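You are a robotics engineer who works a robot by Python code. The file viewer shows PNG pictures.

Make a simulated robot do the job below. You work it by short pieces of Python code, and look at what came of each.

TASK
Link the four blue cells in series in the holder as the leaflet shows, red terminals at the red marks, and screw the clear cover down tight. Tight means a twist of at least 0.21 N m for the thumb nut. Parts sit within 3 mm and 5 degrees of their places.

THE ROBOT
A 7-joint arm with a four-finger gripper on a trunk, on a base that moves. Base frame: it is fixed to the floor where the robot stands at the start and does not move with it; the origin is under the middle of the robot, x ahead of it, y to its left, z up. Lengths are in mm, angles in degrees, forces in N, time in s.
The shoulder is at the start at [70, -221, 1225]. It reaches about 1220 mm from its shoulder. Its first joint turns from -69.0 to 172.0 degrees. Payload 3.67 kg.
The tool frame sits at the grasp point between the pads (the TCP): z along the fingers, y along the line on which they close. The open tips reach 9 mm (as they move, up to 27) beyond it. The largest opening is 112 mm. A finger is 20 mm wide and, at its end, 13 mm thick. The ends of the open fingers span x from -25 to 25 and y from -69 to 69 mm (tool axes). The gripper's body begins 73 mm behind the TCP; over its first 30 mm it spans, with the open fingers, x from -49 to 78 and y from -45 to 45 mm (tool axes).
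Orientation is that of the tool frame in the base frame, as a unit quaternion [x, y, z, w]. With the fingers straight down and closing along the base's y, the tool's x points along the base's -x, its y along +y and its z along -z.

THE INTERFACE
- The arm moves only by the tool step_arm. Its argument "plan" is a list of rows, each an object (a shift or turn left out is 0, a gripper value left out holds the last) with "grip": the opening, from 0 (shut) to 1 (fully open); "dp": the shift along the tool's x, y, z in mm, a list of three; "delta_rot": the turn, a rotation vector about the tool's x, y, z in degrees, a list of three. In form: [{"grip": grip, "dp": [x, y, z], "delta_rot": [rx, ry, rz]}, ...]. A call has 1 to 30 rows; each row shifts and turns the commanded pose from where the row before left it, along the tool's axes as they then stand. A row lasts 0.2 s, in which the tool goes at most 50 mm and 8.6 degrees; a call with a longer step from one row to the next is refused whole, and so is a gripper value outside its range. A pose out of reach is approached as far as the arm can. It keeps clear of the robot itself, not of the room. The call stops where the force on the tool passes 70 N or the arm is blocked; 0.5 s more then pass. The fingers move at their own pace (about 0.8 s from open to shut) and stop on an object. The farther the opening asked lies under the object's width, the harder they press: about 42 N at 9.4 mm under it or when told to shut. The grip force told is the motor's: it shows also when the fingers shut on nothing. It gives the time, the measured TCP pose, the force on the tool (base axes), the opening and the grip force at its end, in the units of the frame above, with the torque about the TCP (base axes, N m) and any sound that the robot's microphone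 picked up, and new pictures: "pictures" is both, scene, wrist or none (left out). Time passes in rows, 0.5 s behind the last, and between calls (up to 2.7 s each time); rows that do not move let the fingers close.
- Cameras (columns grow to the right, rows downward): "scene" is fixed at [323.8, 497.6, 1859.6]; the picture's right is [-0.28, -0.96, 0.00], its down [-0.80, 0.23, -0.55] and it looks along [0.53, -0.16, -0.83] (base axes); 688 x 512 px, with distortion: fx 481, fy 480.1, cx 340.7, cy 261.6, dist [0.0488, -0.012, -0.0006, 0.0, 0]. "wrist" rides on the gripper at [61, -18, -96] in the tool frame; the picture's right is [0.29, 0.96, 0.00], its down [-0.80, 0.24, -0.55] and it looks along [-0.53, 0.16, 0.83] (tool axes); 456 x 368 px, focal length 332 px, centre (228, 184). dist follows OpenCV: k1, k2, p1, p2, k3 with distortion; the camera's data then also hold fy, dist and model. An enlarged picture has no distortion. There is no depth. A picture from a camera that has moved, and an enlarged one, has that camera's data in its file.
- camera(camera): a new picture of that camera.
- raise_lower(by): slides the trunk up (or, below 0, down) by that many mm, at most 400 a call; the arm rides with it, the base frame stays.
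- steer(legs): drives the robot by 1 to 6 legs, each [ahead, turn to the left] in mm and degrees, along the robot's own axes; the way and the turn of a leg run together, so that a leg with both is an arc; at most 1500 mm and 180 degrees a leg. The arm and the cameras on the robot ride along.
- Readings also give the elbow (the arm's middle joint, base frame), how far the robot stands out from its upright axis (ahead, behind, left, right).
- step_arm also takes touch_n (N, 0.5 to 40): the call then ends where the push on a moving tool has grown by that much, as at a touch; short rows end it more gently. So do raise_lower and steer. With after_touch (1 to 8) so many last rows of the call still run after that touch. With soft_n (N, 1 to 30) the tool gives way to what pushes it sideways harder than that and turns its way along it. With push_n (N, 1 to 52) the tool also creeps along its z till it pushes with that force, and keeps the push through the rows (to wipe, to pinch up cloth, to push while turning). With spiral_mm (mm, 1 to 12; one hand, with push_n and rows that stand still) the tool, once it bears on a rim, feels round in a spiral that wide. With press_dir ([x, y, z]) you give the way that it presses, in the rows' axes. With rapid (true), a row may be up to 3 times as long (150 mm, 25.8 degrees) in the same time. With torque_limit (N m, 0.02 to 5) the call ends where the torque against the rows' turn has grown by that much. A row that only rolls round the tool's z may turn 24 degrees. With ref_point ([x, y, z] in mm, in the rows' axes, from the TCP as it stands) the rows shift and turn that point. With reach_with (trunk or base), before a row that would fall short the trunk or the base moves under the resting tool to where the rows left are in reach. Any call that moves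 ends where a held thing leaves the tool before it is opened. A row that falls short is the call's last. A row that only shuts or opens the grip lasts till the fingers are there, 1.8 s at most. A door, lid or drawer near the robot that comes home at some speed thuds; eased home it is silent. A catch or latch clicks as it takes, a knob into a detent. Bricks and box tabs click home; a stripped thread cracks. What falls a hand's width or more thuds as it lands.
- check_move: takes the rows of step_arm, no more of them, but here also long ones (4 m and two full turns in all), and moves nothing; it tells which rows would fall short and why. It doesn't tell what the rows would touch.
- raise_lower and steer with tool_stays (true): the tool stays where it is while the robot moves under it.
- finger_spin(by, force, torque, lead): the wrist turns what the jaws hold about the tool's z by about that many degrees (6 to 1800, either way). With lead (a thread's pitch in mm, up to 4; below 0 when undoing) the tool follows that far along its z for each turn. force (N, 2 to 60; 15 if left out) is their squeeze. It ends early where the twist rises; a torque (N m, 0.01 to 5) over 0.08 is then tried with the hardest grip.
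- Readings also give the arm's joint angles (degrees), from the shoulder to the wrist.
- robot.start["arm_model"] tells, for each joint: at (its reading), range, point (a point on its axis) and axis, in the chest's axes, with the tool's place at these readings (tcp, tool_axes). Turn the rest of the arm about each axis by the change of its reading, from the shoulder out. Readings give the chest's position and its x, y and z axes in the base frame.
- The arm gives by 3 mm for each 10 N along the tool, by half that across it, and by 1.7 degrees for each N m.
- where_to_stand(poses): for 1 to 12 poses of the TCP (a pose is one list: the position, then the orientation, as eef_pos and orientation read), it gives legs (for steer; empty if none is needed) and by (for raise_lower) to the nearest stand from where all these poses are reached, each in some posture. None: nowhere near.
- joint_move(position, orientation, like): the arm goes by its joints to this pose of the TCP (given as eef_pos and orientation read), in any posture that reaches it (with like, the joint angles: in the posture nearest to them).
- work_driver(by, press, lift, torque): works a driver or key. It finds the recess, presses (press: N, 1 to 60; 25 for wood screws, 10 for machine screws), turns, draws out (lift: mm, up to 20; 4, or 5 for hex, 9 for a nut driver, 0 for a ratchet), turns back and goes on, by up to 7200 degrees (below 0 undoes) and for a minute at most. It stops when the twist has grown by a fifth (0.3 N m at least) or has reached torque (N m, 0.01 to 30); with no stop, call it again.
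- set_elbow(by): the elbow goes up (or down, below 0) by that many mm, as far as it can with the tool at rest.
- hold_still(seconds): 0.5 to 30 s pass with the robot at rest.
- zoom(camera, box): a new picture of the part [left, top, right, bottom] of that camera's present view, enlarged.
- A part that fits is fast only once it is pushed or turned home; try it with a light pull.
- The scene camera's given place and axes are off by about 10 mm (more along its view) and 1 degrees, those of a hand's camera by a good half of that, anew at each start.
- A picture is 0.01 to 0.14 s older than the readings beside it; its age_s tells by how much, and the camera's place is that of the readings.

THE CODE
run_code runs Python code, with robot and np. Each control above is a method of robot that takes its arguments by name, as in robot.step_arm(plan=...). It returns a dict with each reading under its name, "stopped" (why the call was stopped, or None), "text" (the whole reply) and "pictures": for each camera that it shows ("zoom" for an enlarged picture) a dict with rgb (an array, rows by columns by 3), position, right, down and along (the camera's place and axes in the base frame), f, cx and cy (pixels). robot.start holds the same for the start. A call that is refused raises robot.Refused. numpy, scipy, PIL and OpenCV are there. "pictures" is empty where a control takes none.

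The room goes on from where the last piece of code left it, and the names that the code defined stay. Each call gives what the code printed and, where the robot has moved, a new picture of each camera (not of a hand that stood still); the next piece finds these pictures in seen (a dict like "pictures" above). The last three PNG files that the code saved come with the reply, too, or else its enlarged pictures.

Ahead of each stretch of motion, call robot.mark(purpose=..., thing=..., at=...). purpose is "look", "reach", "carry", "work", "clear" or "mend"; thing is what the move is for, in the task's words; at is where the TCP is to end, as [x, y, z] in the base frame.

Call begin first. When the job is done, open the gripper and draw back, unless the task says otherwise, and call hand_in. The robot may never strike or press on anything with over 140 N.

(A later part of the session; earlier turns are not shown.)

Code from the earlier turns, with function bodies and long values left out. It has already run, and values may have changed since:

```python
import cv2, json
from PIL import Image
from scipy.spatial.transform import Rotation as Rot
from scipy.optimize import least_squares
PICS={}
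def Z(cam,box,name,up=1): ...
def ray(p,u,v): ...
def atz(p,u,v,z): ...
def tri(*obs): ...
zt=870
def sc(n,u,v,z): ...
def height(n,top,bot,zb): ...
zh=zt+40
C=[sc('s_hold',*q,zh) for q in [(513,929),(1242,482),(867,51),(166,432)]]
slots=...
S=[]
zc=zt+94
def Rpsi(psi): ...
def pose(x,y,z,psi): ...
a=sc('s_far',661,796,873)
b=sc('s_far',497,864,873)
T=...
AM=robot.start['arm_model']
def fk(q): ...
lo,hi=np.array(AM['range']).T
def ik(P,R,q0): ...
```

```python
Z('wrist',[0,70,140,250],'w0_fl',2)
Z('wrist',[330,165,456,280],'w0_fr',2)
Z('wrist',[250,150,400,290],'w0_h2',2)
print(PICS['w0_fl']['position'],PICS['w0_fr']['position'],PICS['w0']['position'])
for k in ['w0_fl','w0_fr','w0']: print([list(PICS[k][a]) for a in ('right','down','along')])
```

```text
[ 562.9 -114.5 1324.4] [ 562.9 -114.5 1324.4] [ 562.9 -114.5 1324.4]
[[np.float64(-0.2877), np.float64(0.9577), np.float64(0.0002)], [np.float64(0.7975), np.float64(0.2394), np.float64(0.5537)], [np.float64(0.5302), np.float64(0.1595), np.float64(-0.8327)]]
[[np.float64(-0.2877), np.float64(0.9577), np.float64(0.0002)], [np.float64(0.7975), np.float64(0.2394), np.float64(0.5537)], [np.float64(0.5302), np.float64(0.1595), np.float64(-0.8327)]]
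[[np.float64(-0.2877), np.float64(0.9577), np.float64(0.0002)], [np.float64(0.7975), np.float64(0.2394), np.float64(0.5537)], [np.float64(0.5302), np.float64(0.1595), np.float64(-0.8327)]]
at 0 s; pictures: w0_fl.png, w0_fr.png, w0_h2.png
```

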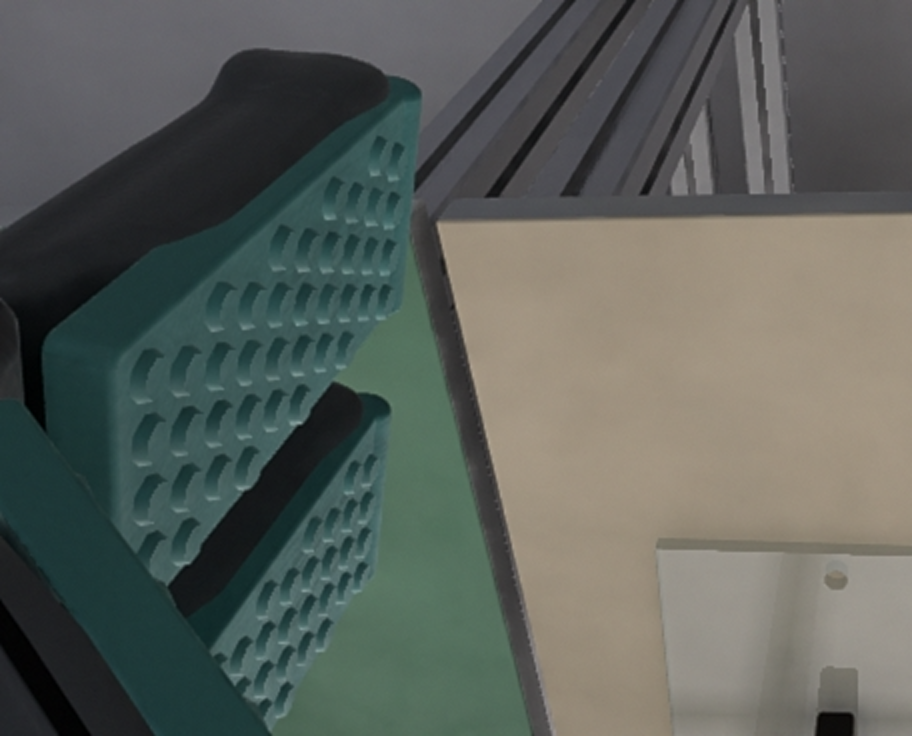

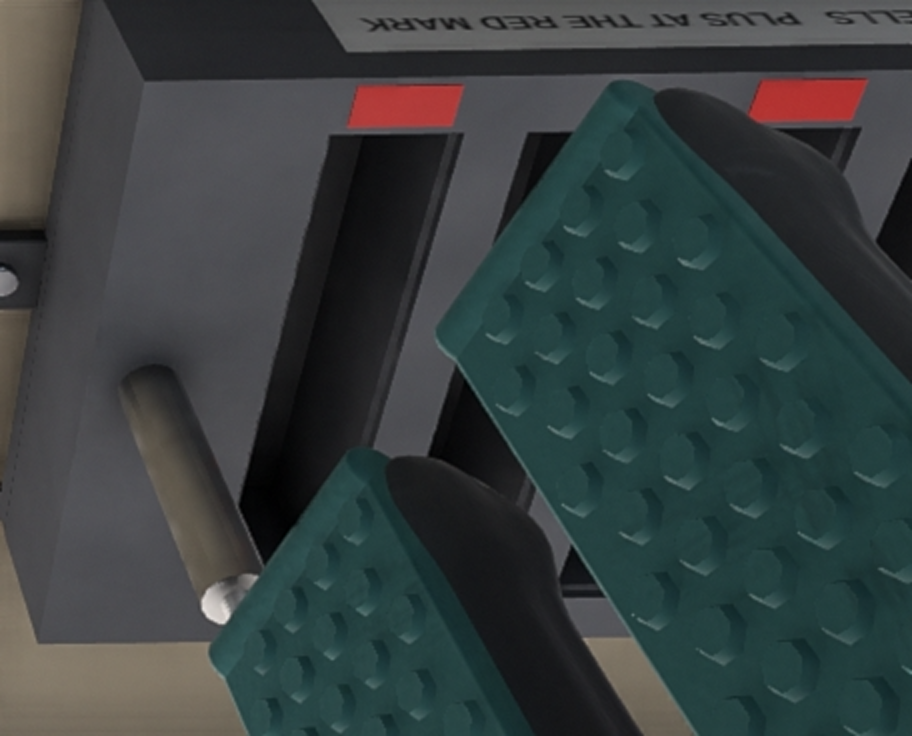

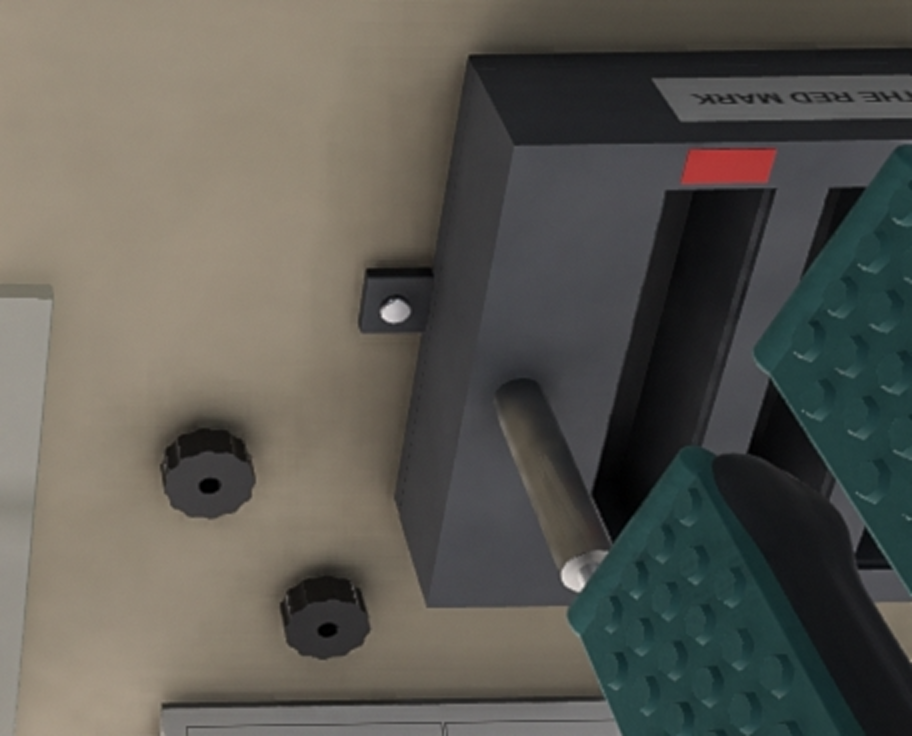

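```python
robot.mark(purpose='reach',thing='first blue cell',at=[772,400,1230])
r=robot.steer(legs=[[122,19]]); print(r['text'])
def CAM(cam,name,up=1):
    p=dict(robot.camera(camera=cam)['pictures'][cam]); p['cam']=cam
    if up!=1:
        p['rgb']=cv2.resize(p['rgb'],None,fx=up,fy=up,interpolation=cv2.INTER_CUBIC)
        p['f']*=up; p['cx']=(p['cx']+0.5)*up-0.5; p['cy']=(p['cy']+0.5)*up-0.5
        if 'fy' in p: p['fy']*=up
    PICS[name]=p; Image.fromarray(p['rgb']).save(name+'.png'); return p
p=CAM('wrist','w1',2); print({a:b for a,b in p.items() if a!='rgb'})
```

```text
clock: 2.0
eef_pos: [742.2, 131.1, 1229.3]
orientation: [-0.165, 0.986, 0.001, -0.001]
contact_force: [-0.7, 0.9, 0.9]
moment: [0.04, 0.0, -0.03]
gripper_width: 112.1
gripper_force: 0.1
joint angles: [162.1, 8.3, 21.3, 113.5, -17.2, -53.7, 28.6]
elbow: [460.1, -161.4, 1705.8]
trunk travel left (down, up): [-673.0, 167.0]
robot x, y, heading: [122.8, 19.4, 19.0]
stands out: [691.0, 280.0, 300.0, 361.0]
chest position: [120.7, 19.0, 1225.9]
chest axes: [[0.9451, 0.3269, 0.0005], [-0.3269, 0.9451, 0.0005], [-0.0003, -0.0007, 1.0]]
{'position': array([ 690.4,   94.6, 1325.2]), 'right': array([-0.58,  0.81,  0.  ]), 'down': array([0.67, 0.49, 0.56]), 'along': array([ 0.45,  0.32, -0.83]), 'f': 664.2, 'cx': 456.5, 'cy': 368.5, 'age_s': 0.02, 'cam': 'wrist'}
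at 2 s; pictures: scene, wrist, w1.png
```

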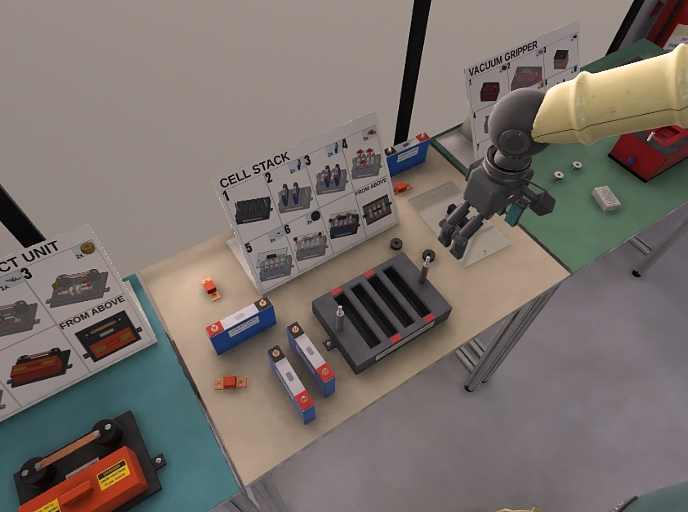

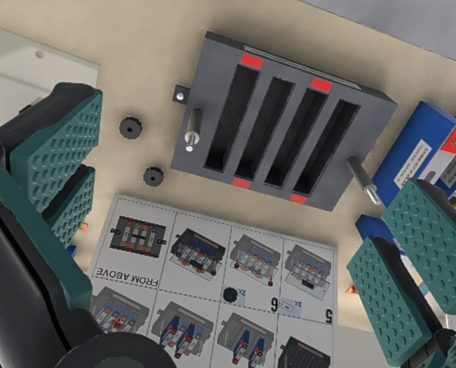

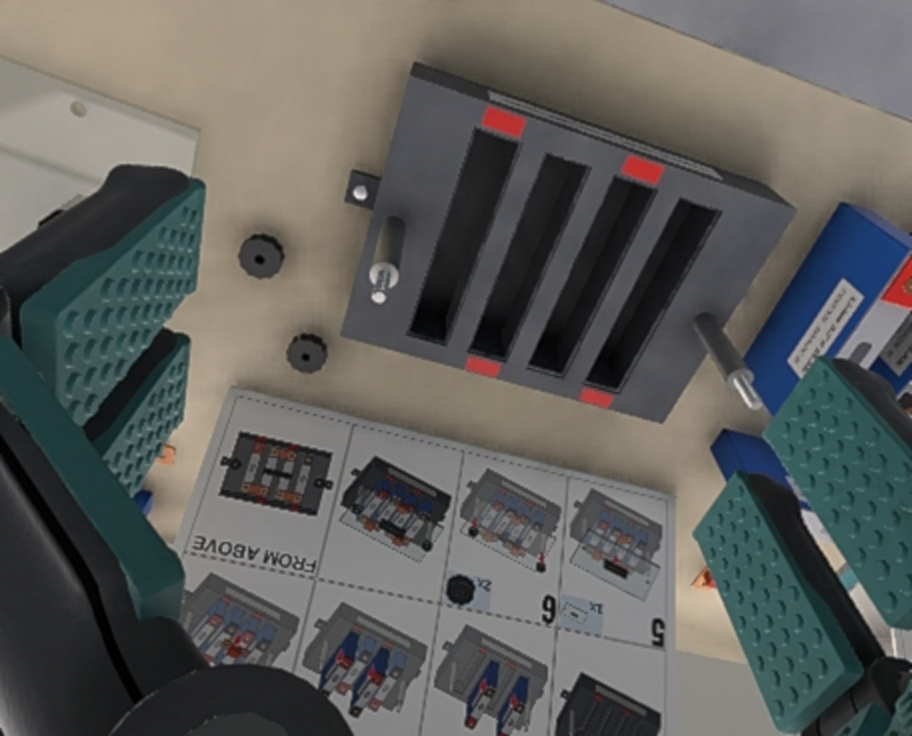

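```python
Z('wrist',[160,20,300,200],'w1_a',3)
Z('wrist',[270,65,410,220],'w1_b',3)
Z('wrist',[20,35,200,200],'w1_c',3)
```

```text
at 2 s; pictures: w1_a.png, w1_b.png, w1_c.png
```

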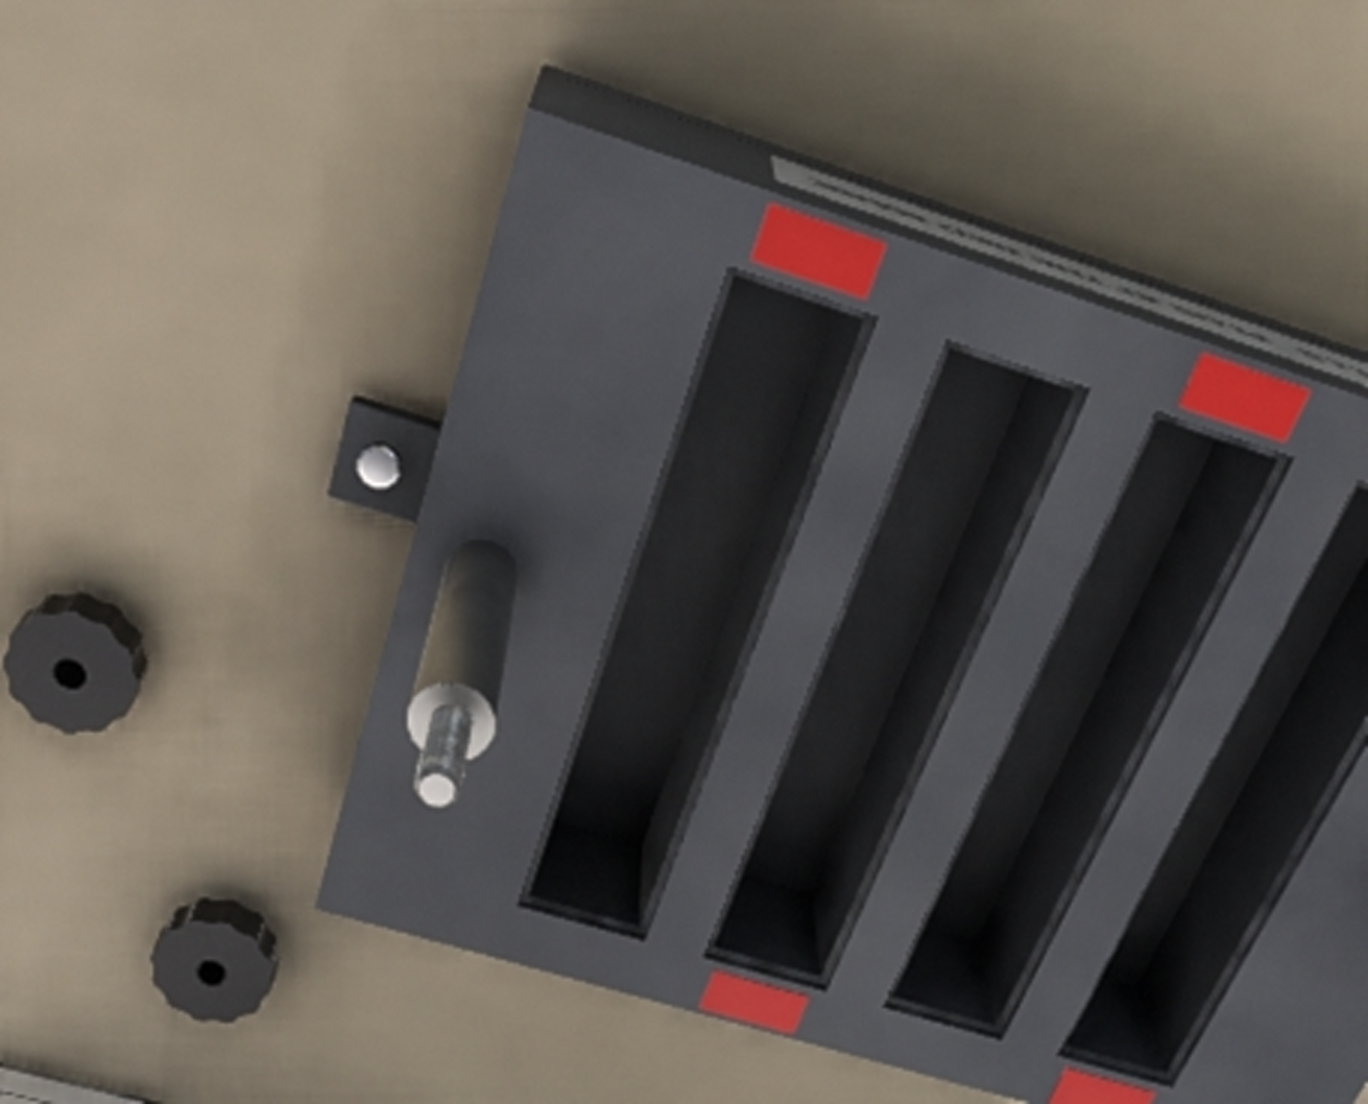

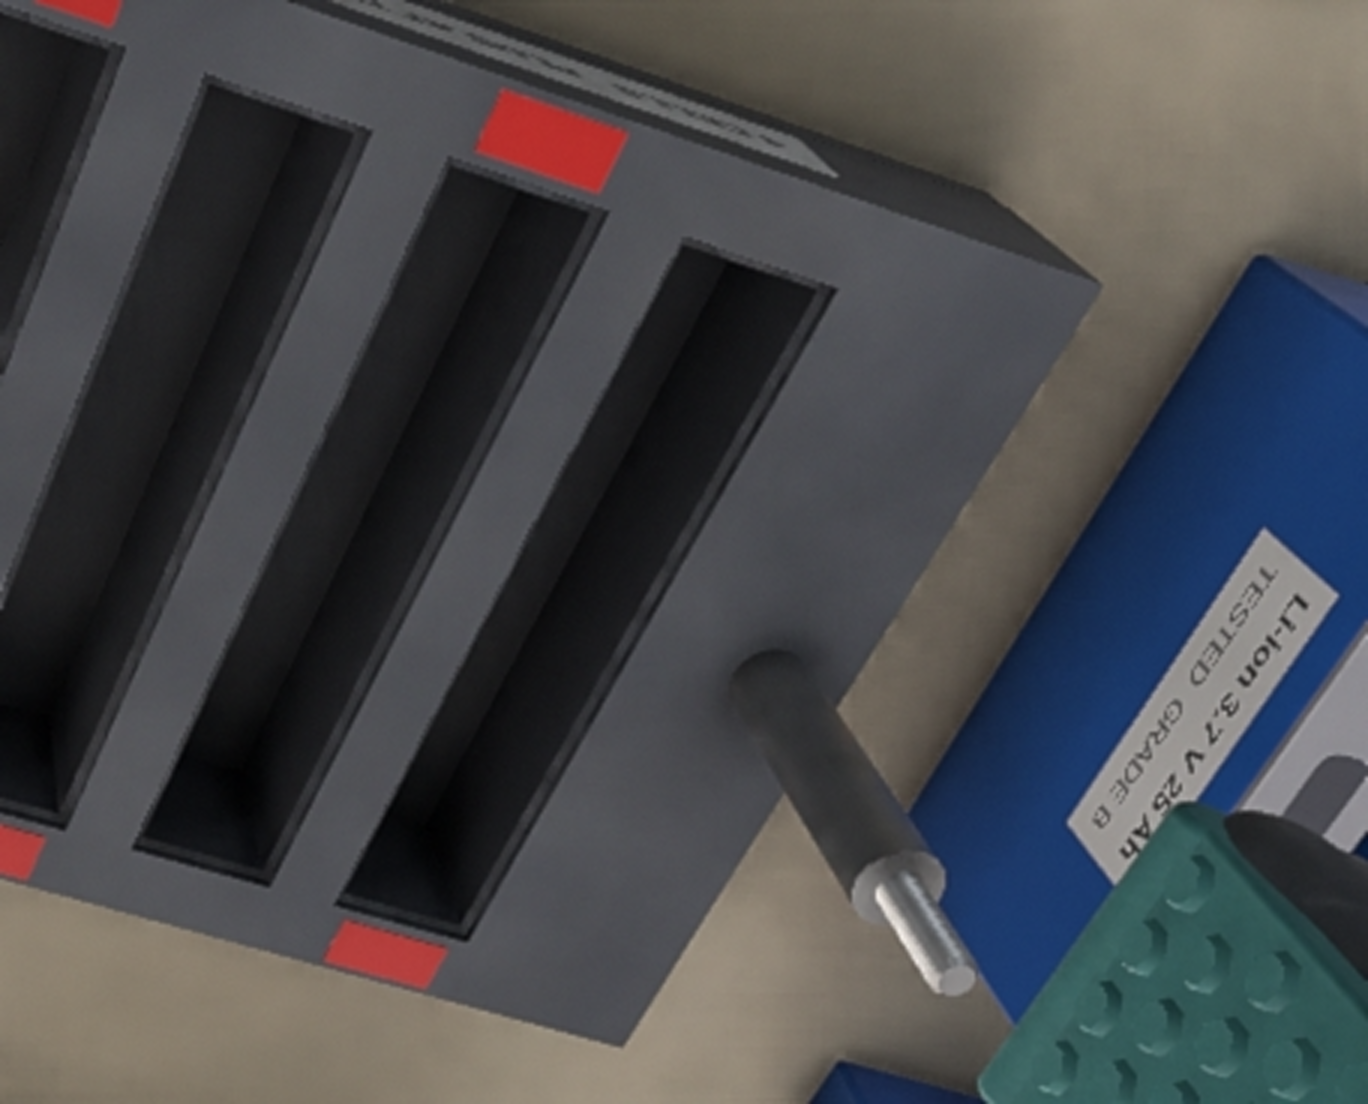

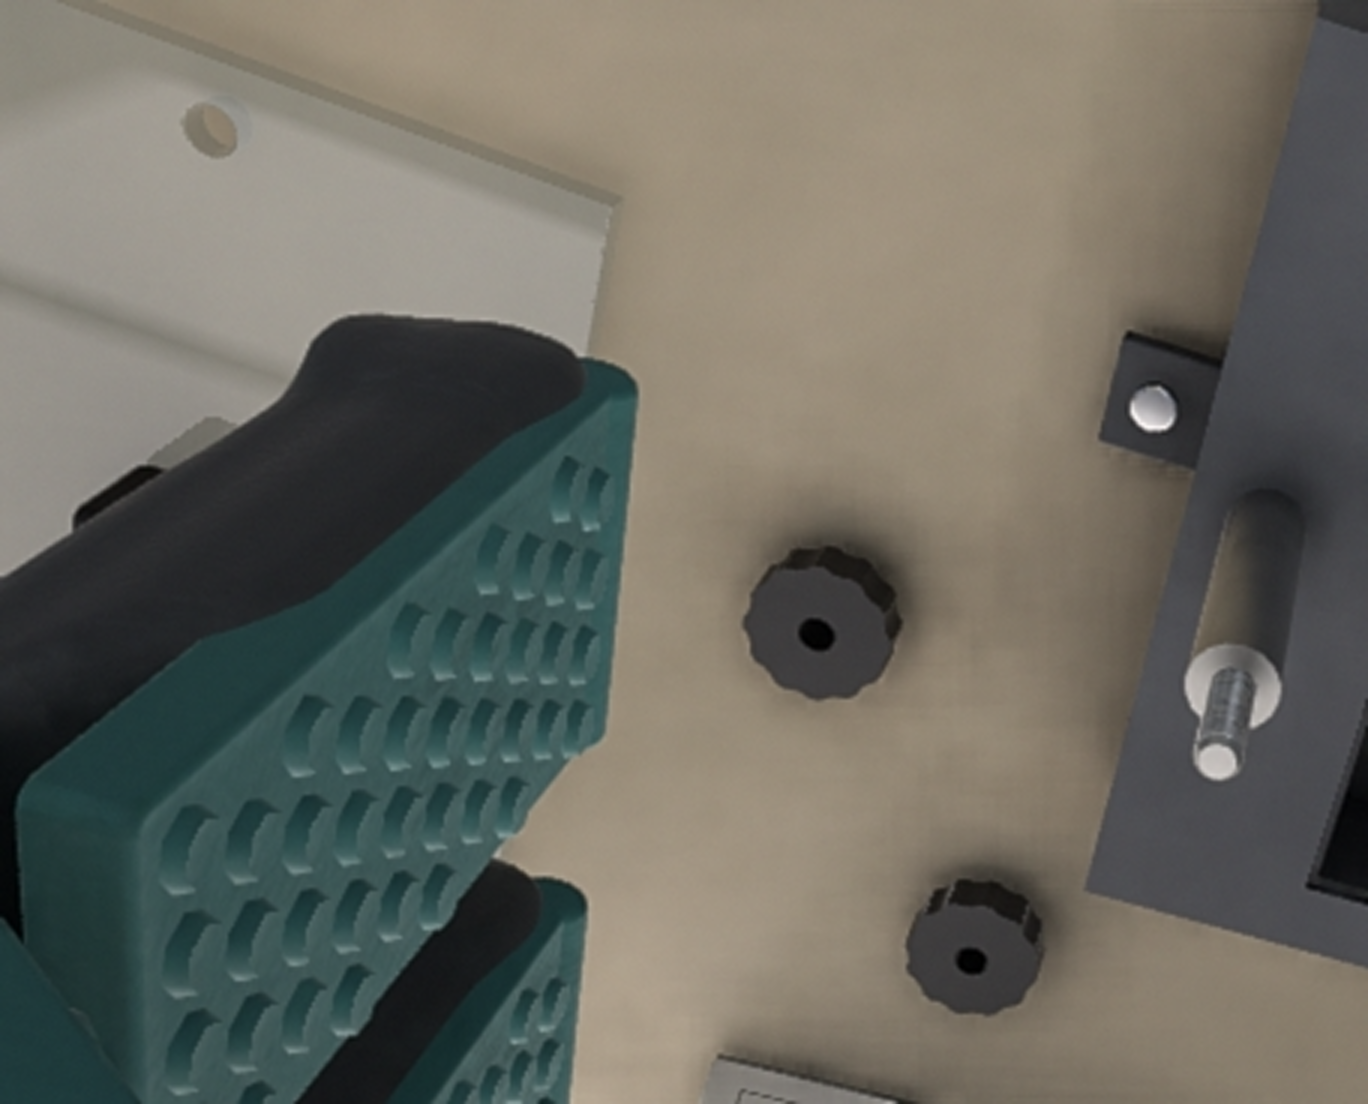

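```python
p=Z('wrist',[100,205,180,270],'w1_leaf',2)
Image.fromarray(p['rgb'][::-1,::-1]).save('w1_leaf.png')
Z('scene',[425,140,565,270],'s_grip1',2)
```

```text
at 2 s; pictures: w1_leaf.png, s_grip1.png
```

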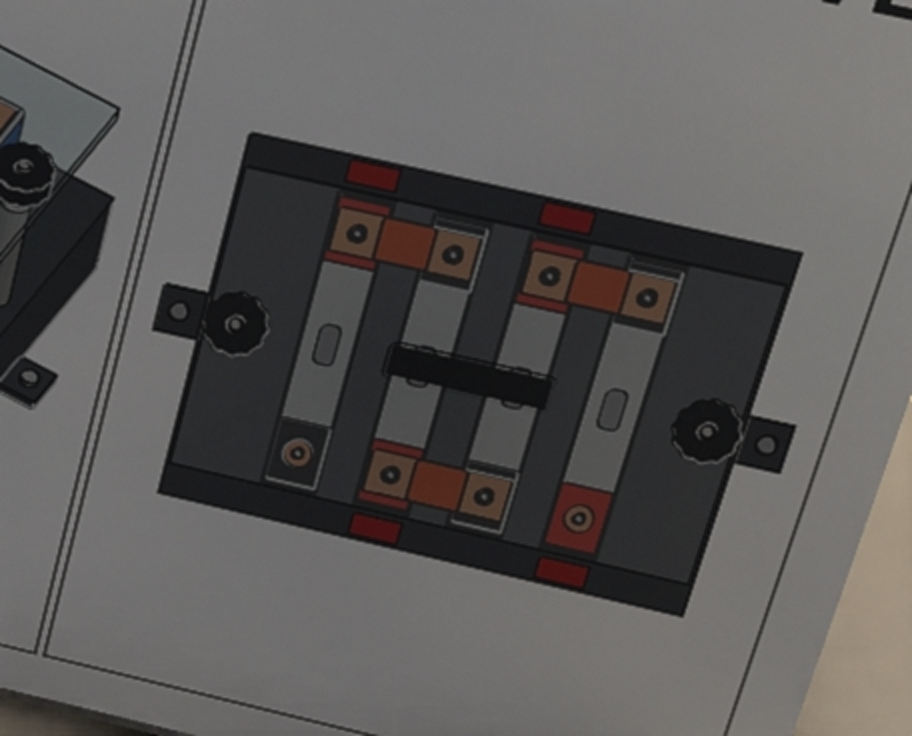

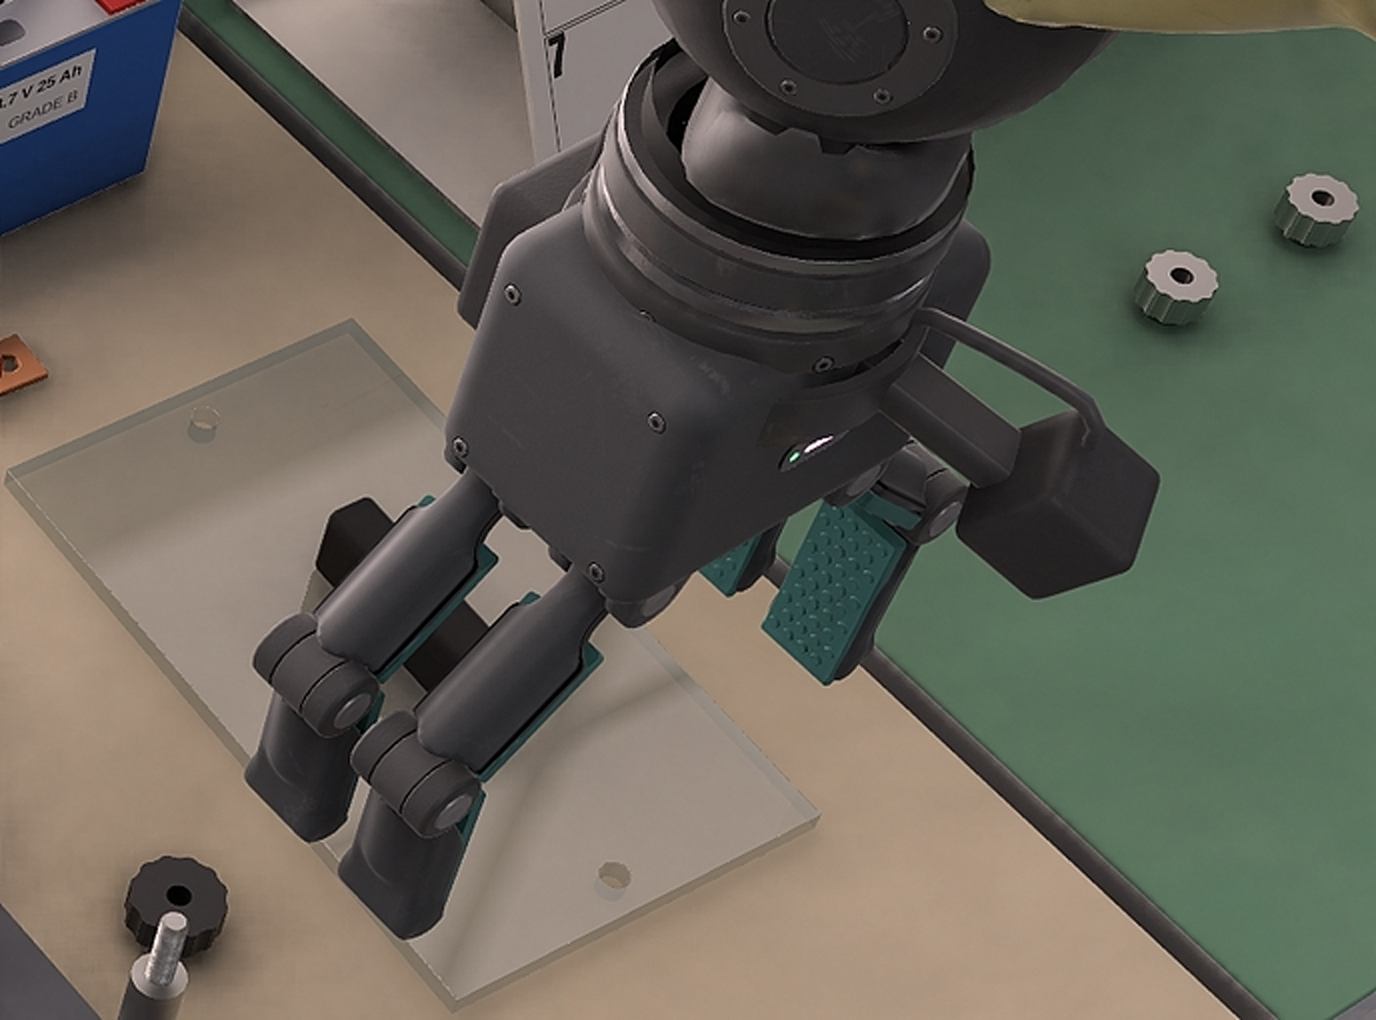

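```python
R1=r
r=robot.steer(legs=[[122,19]]); print(r['text']); R2=r
p=CAM('wrist','w2',3); print({a:b for a,b in p.items() if a!='rgb'})
```

```text
clock: 4.0
eef_pos: [776.6, 385.0, 1228.7]
orientation: [-0.327, 0.945, 0.001, -0.001]
contact_force: [0.1, 0.0, 0.2]
moment: [-0.02, -0.01, -0.01]
gripper_width: 112.1
gripper_force: 0.1
joint angles: [162.1, 8.3, 21.2, 113.5, -17.2, -53.7, 28.6]
elbow: [606.3, 18.7, 1707.2]
trunk travel left (down, up): [-673.0, 167.0]
robot x, y, heading: [226.5, 80.6, 38.3]
stands out: [691.0, 280.0, 300.0, 361.0]
chest position: [227.5, 76.5, 1224.4]
chest axes: [[0.7869, 0.6171, 0.0003], [-0.6171, 0.7869, 0.0005], [0.0001, -0.0006, 1.0]]
{'position': array([ 741.1,  334.6, 1326.6]), 'right': array([-0.82,  0.57, -0.  ]), 'down': array([0.48, 0.68, 0.56]), 'along': array([ 0.32,  0.45, -0.83]), 'f': 996.3000000000001, 'cx': 685.0, 'cy': 553.0, 'age_s': 0.048, 'cam': 'wrist'}
at 4 s; pictures: scene, wrist, w2.png
```

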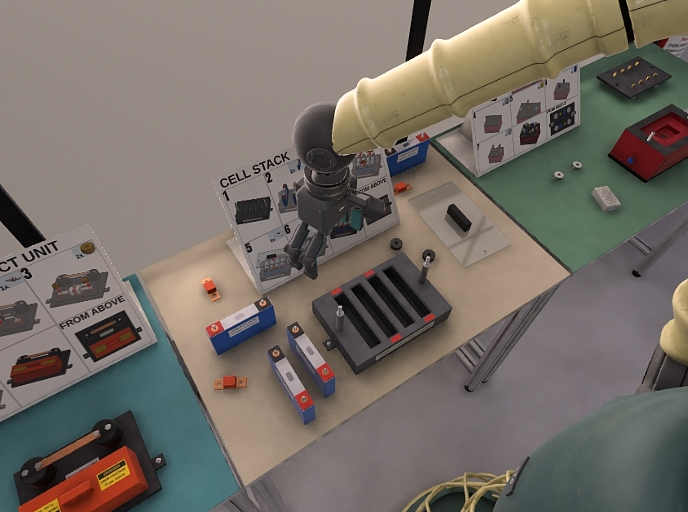

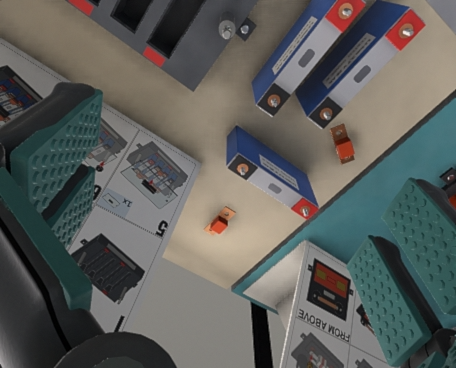

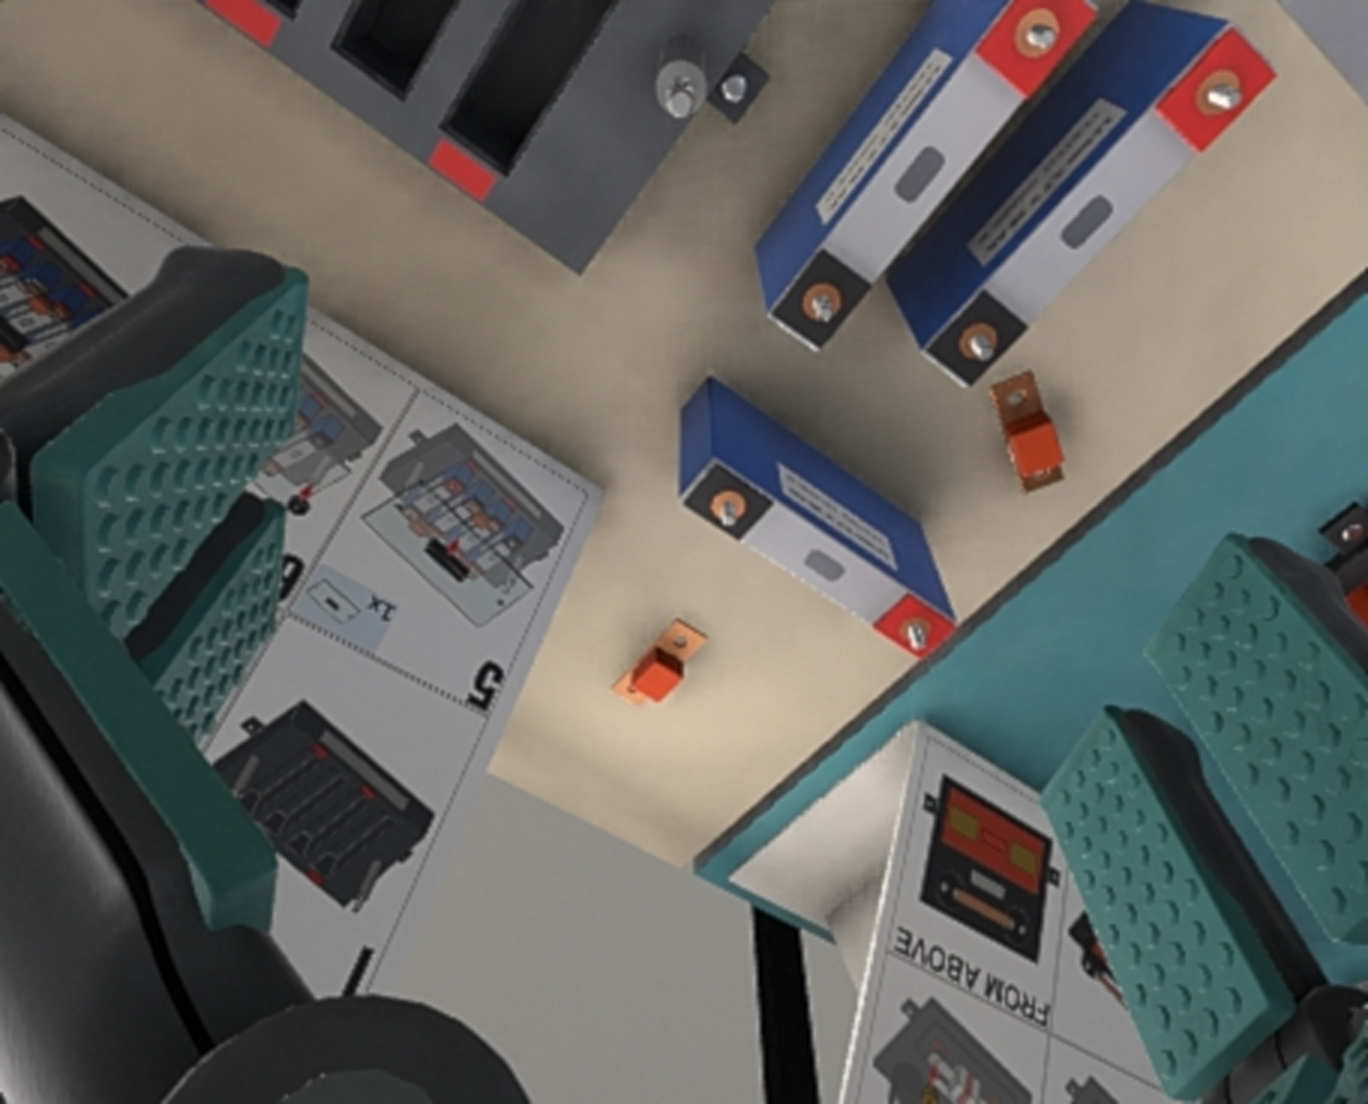

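```python
Z('wrist',[100,0,265,110],'w2_a',3)
Z('wrist',[245,0,430,170],'w2_b',3)
Z('wrist',[185,115,335,245],'w2_c',3)
```

```text
at 4 s; pictures: w2_a.png, w2_b.png, w2_c.png
```

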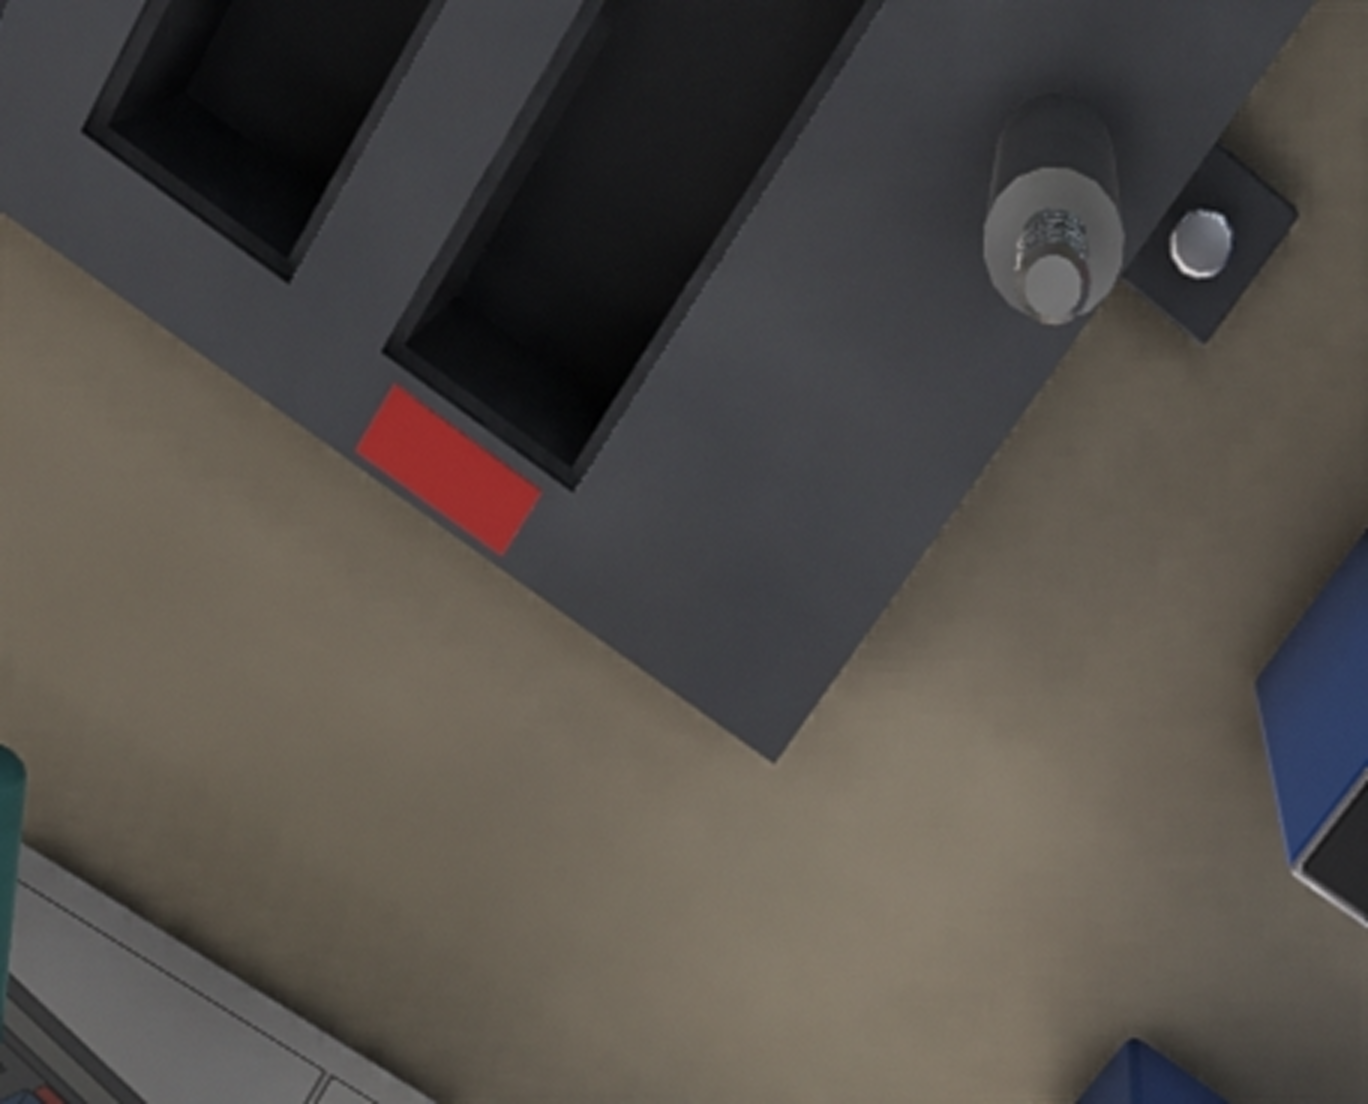

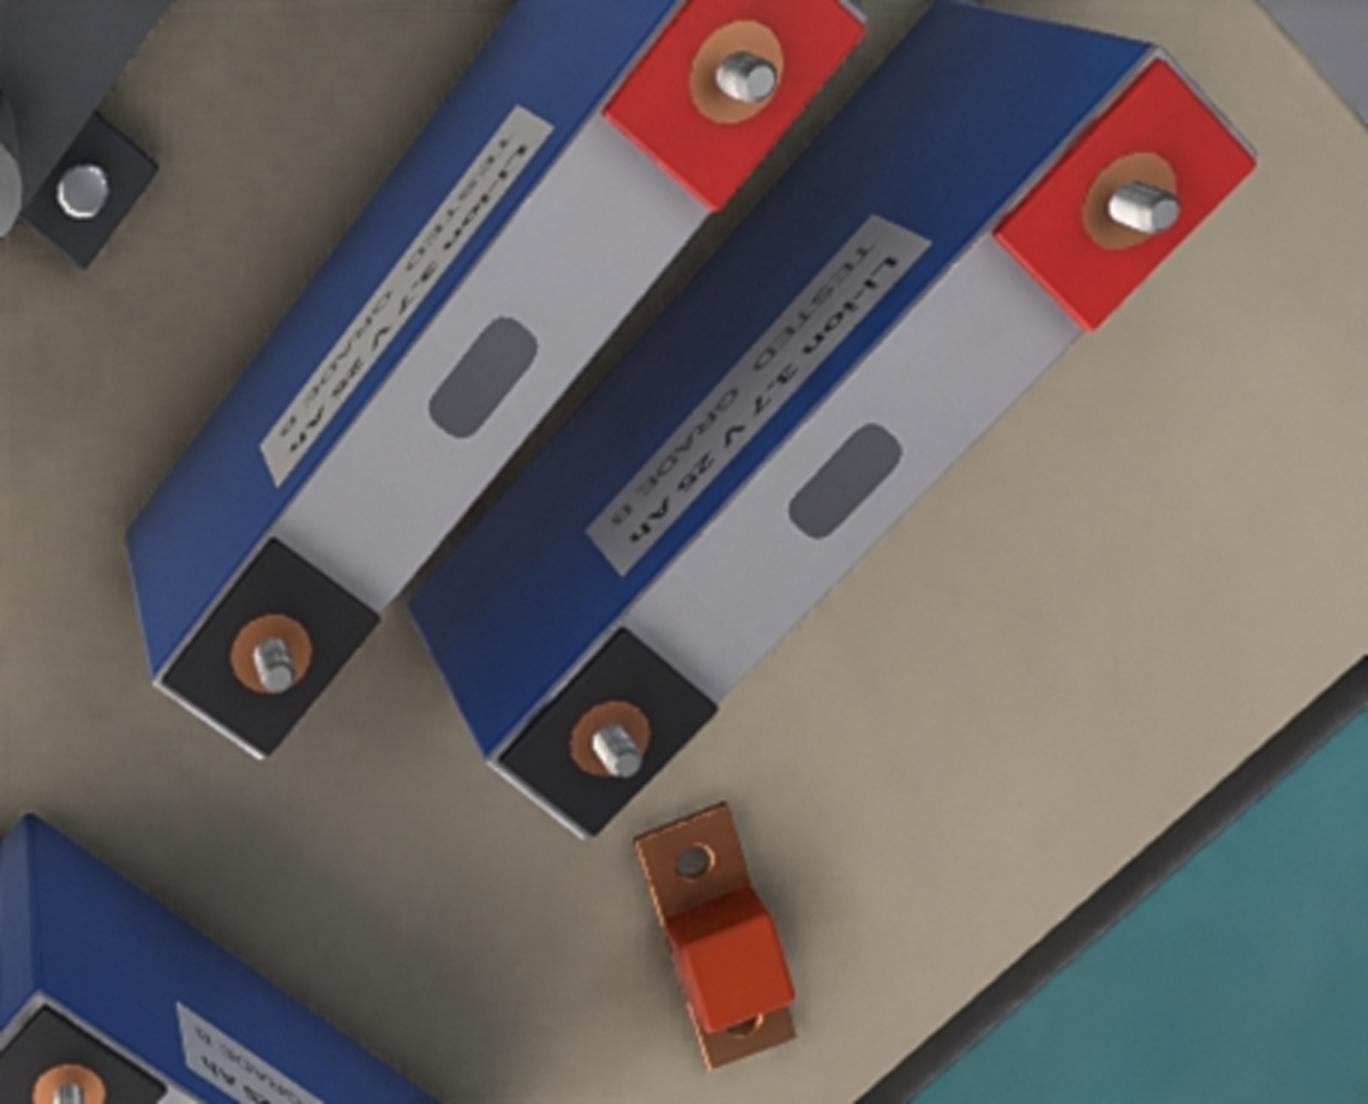

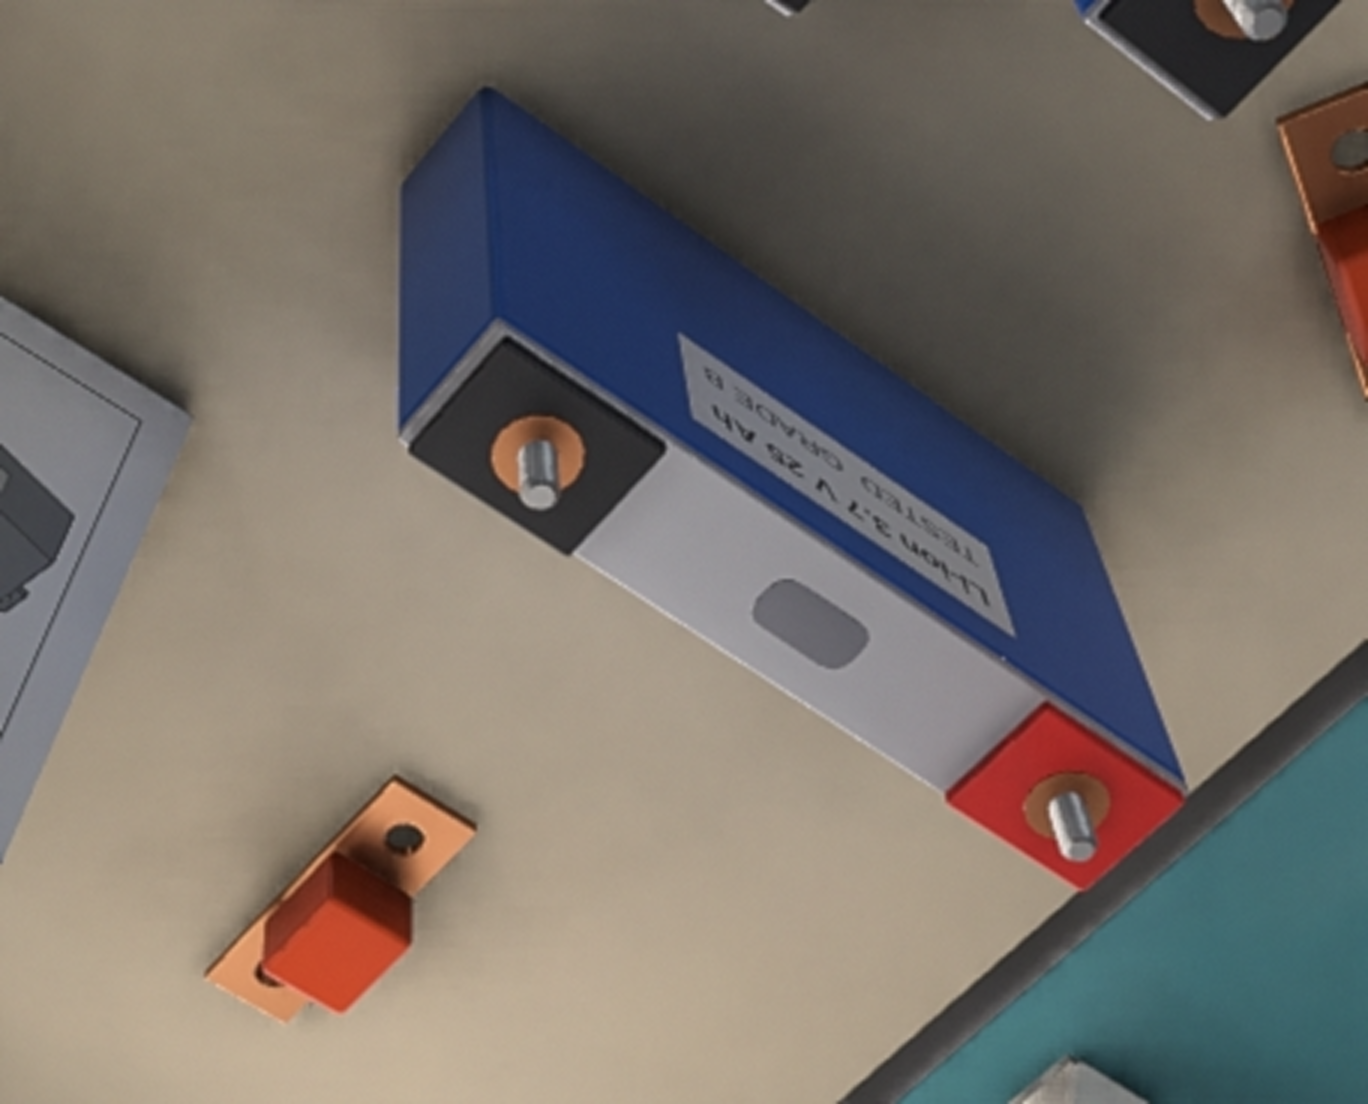

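```python
Z('scene',[270,160,410,290],'s_grip2',2)
```

```text
at 4 s; pictures: s_grip2.png
```

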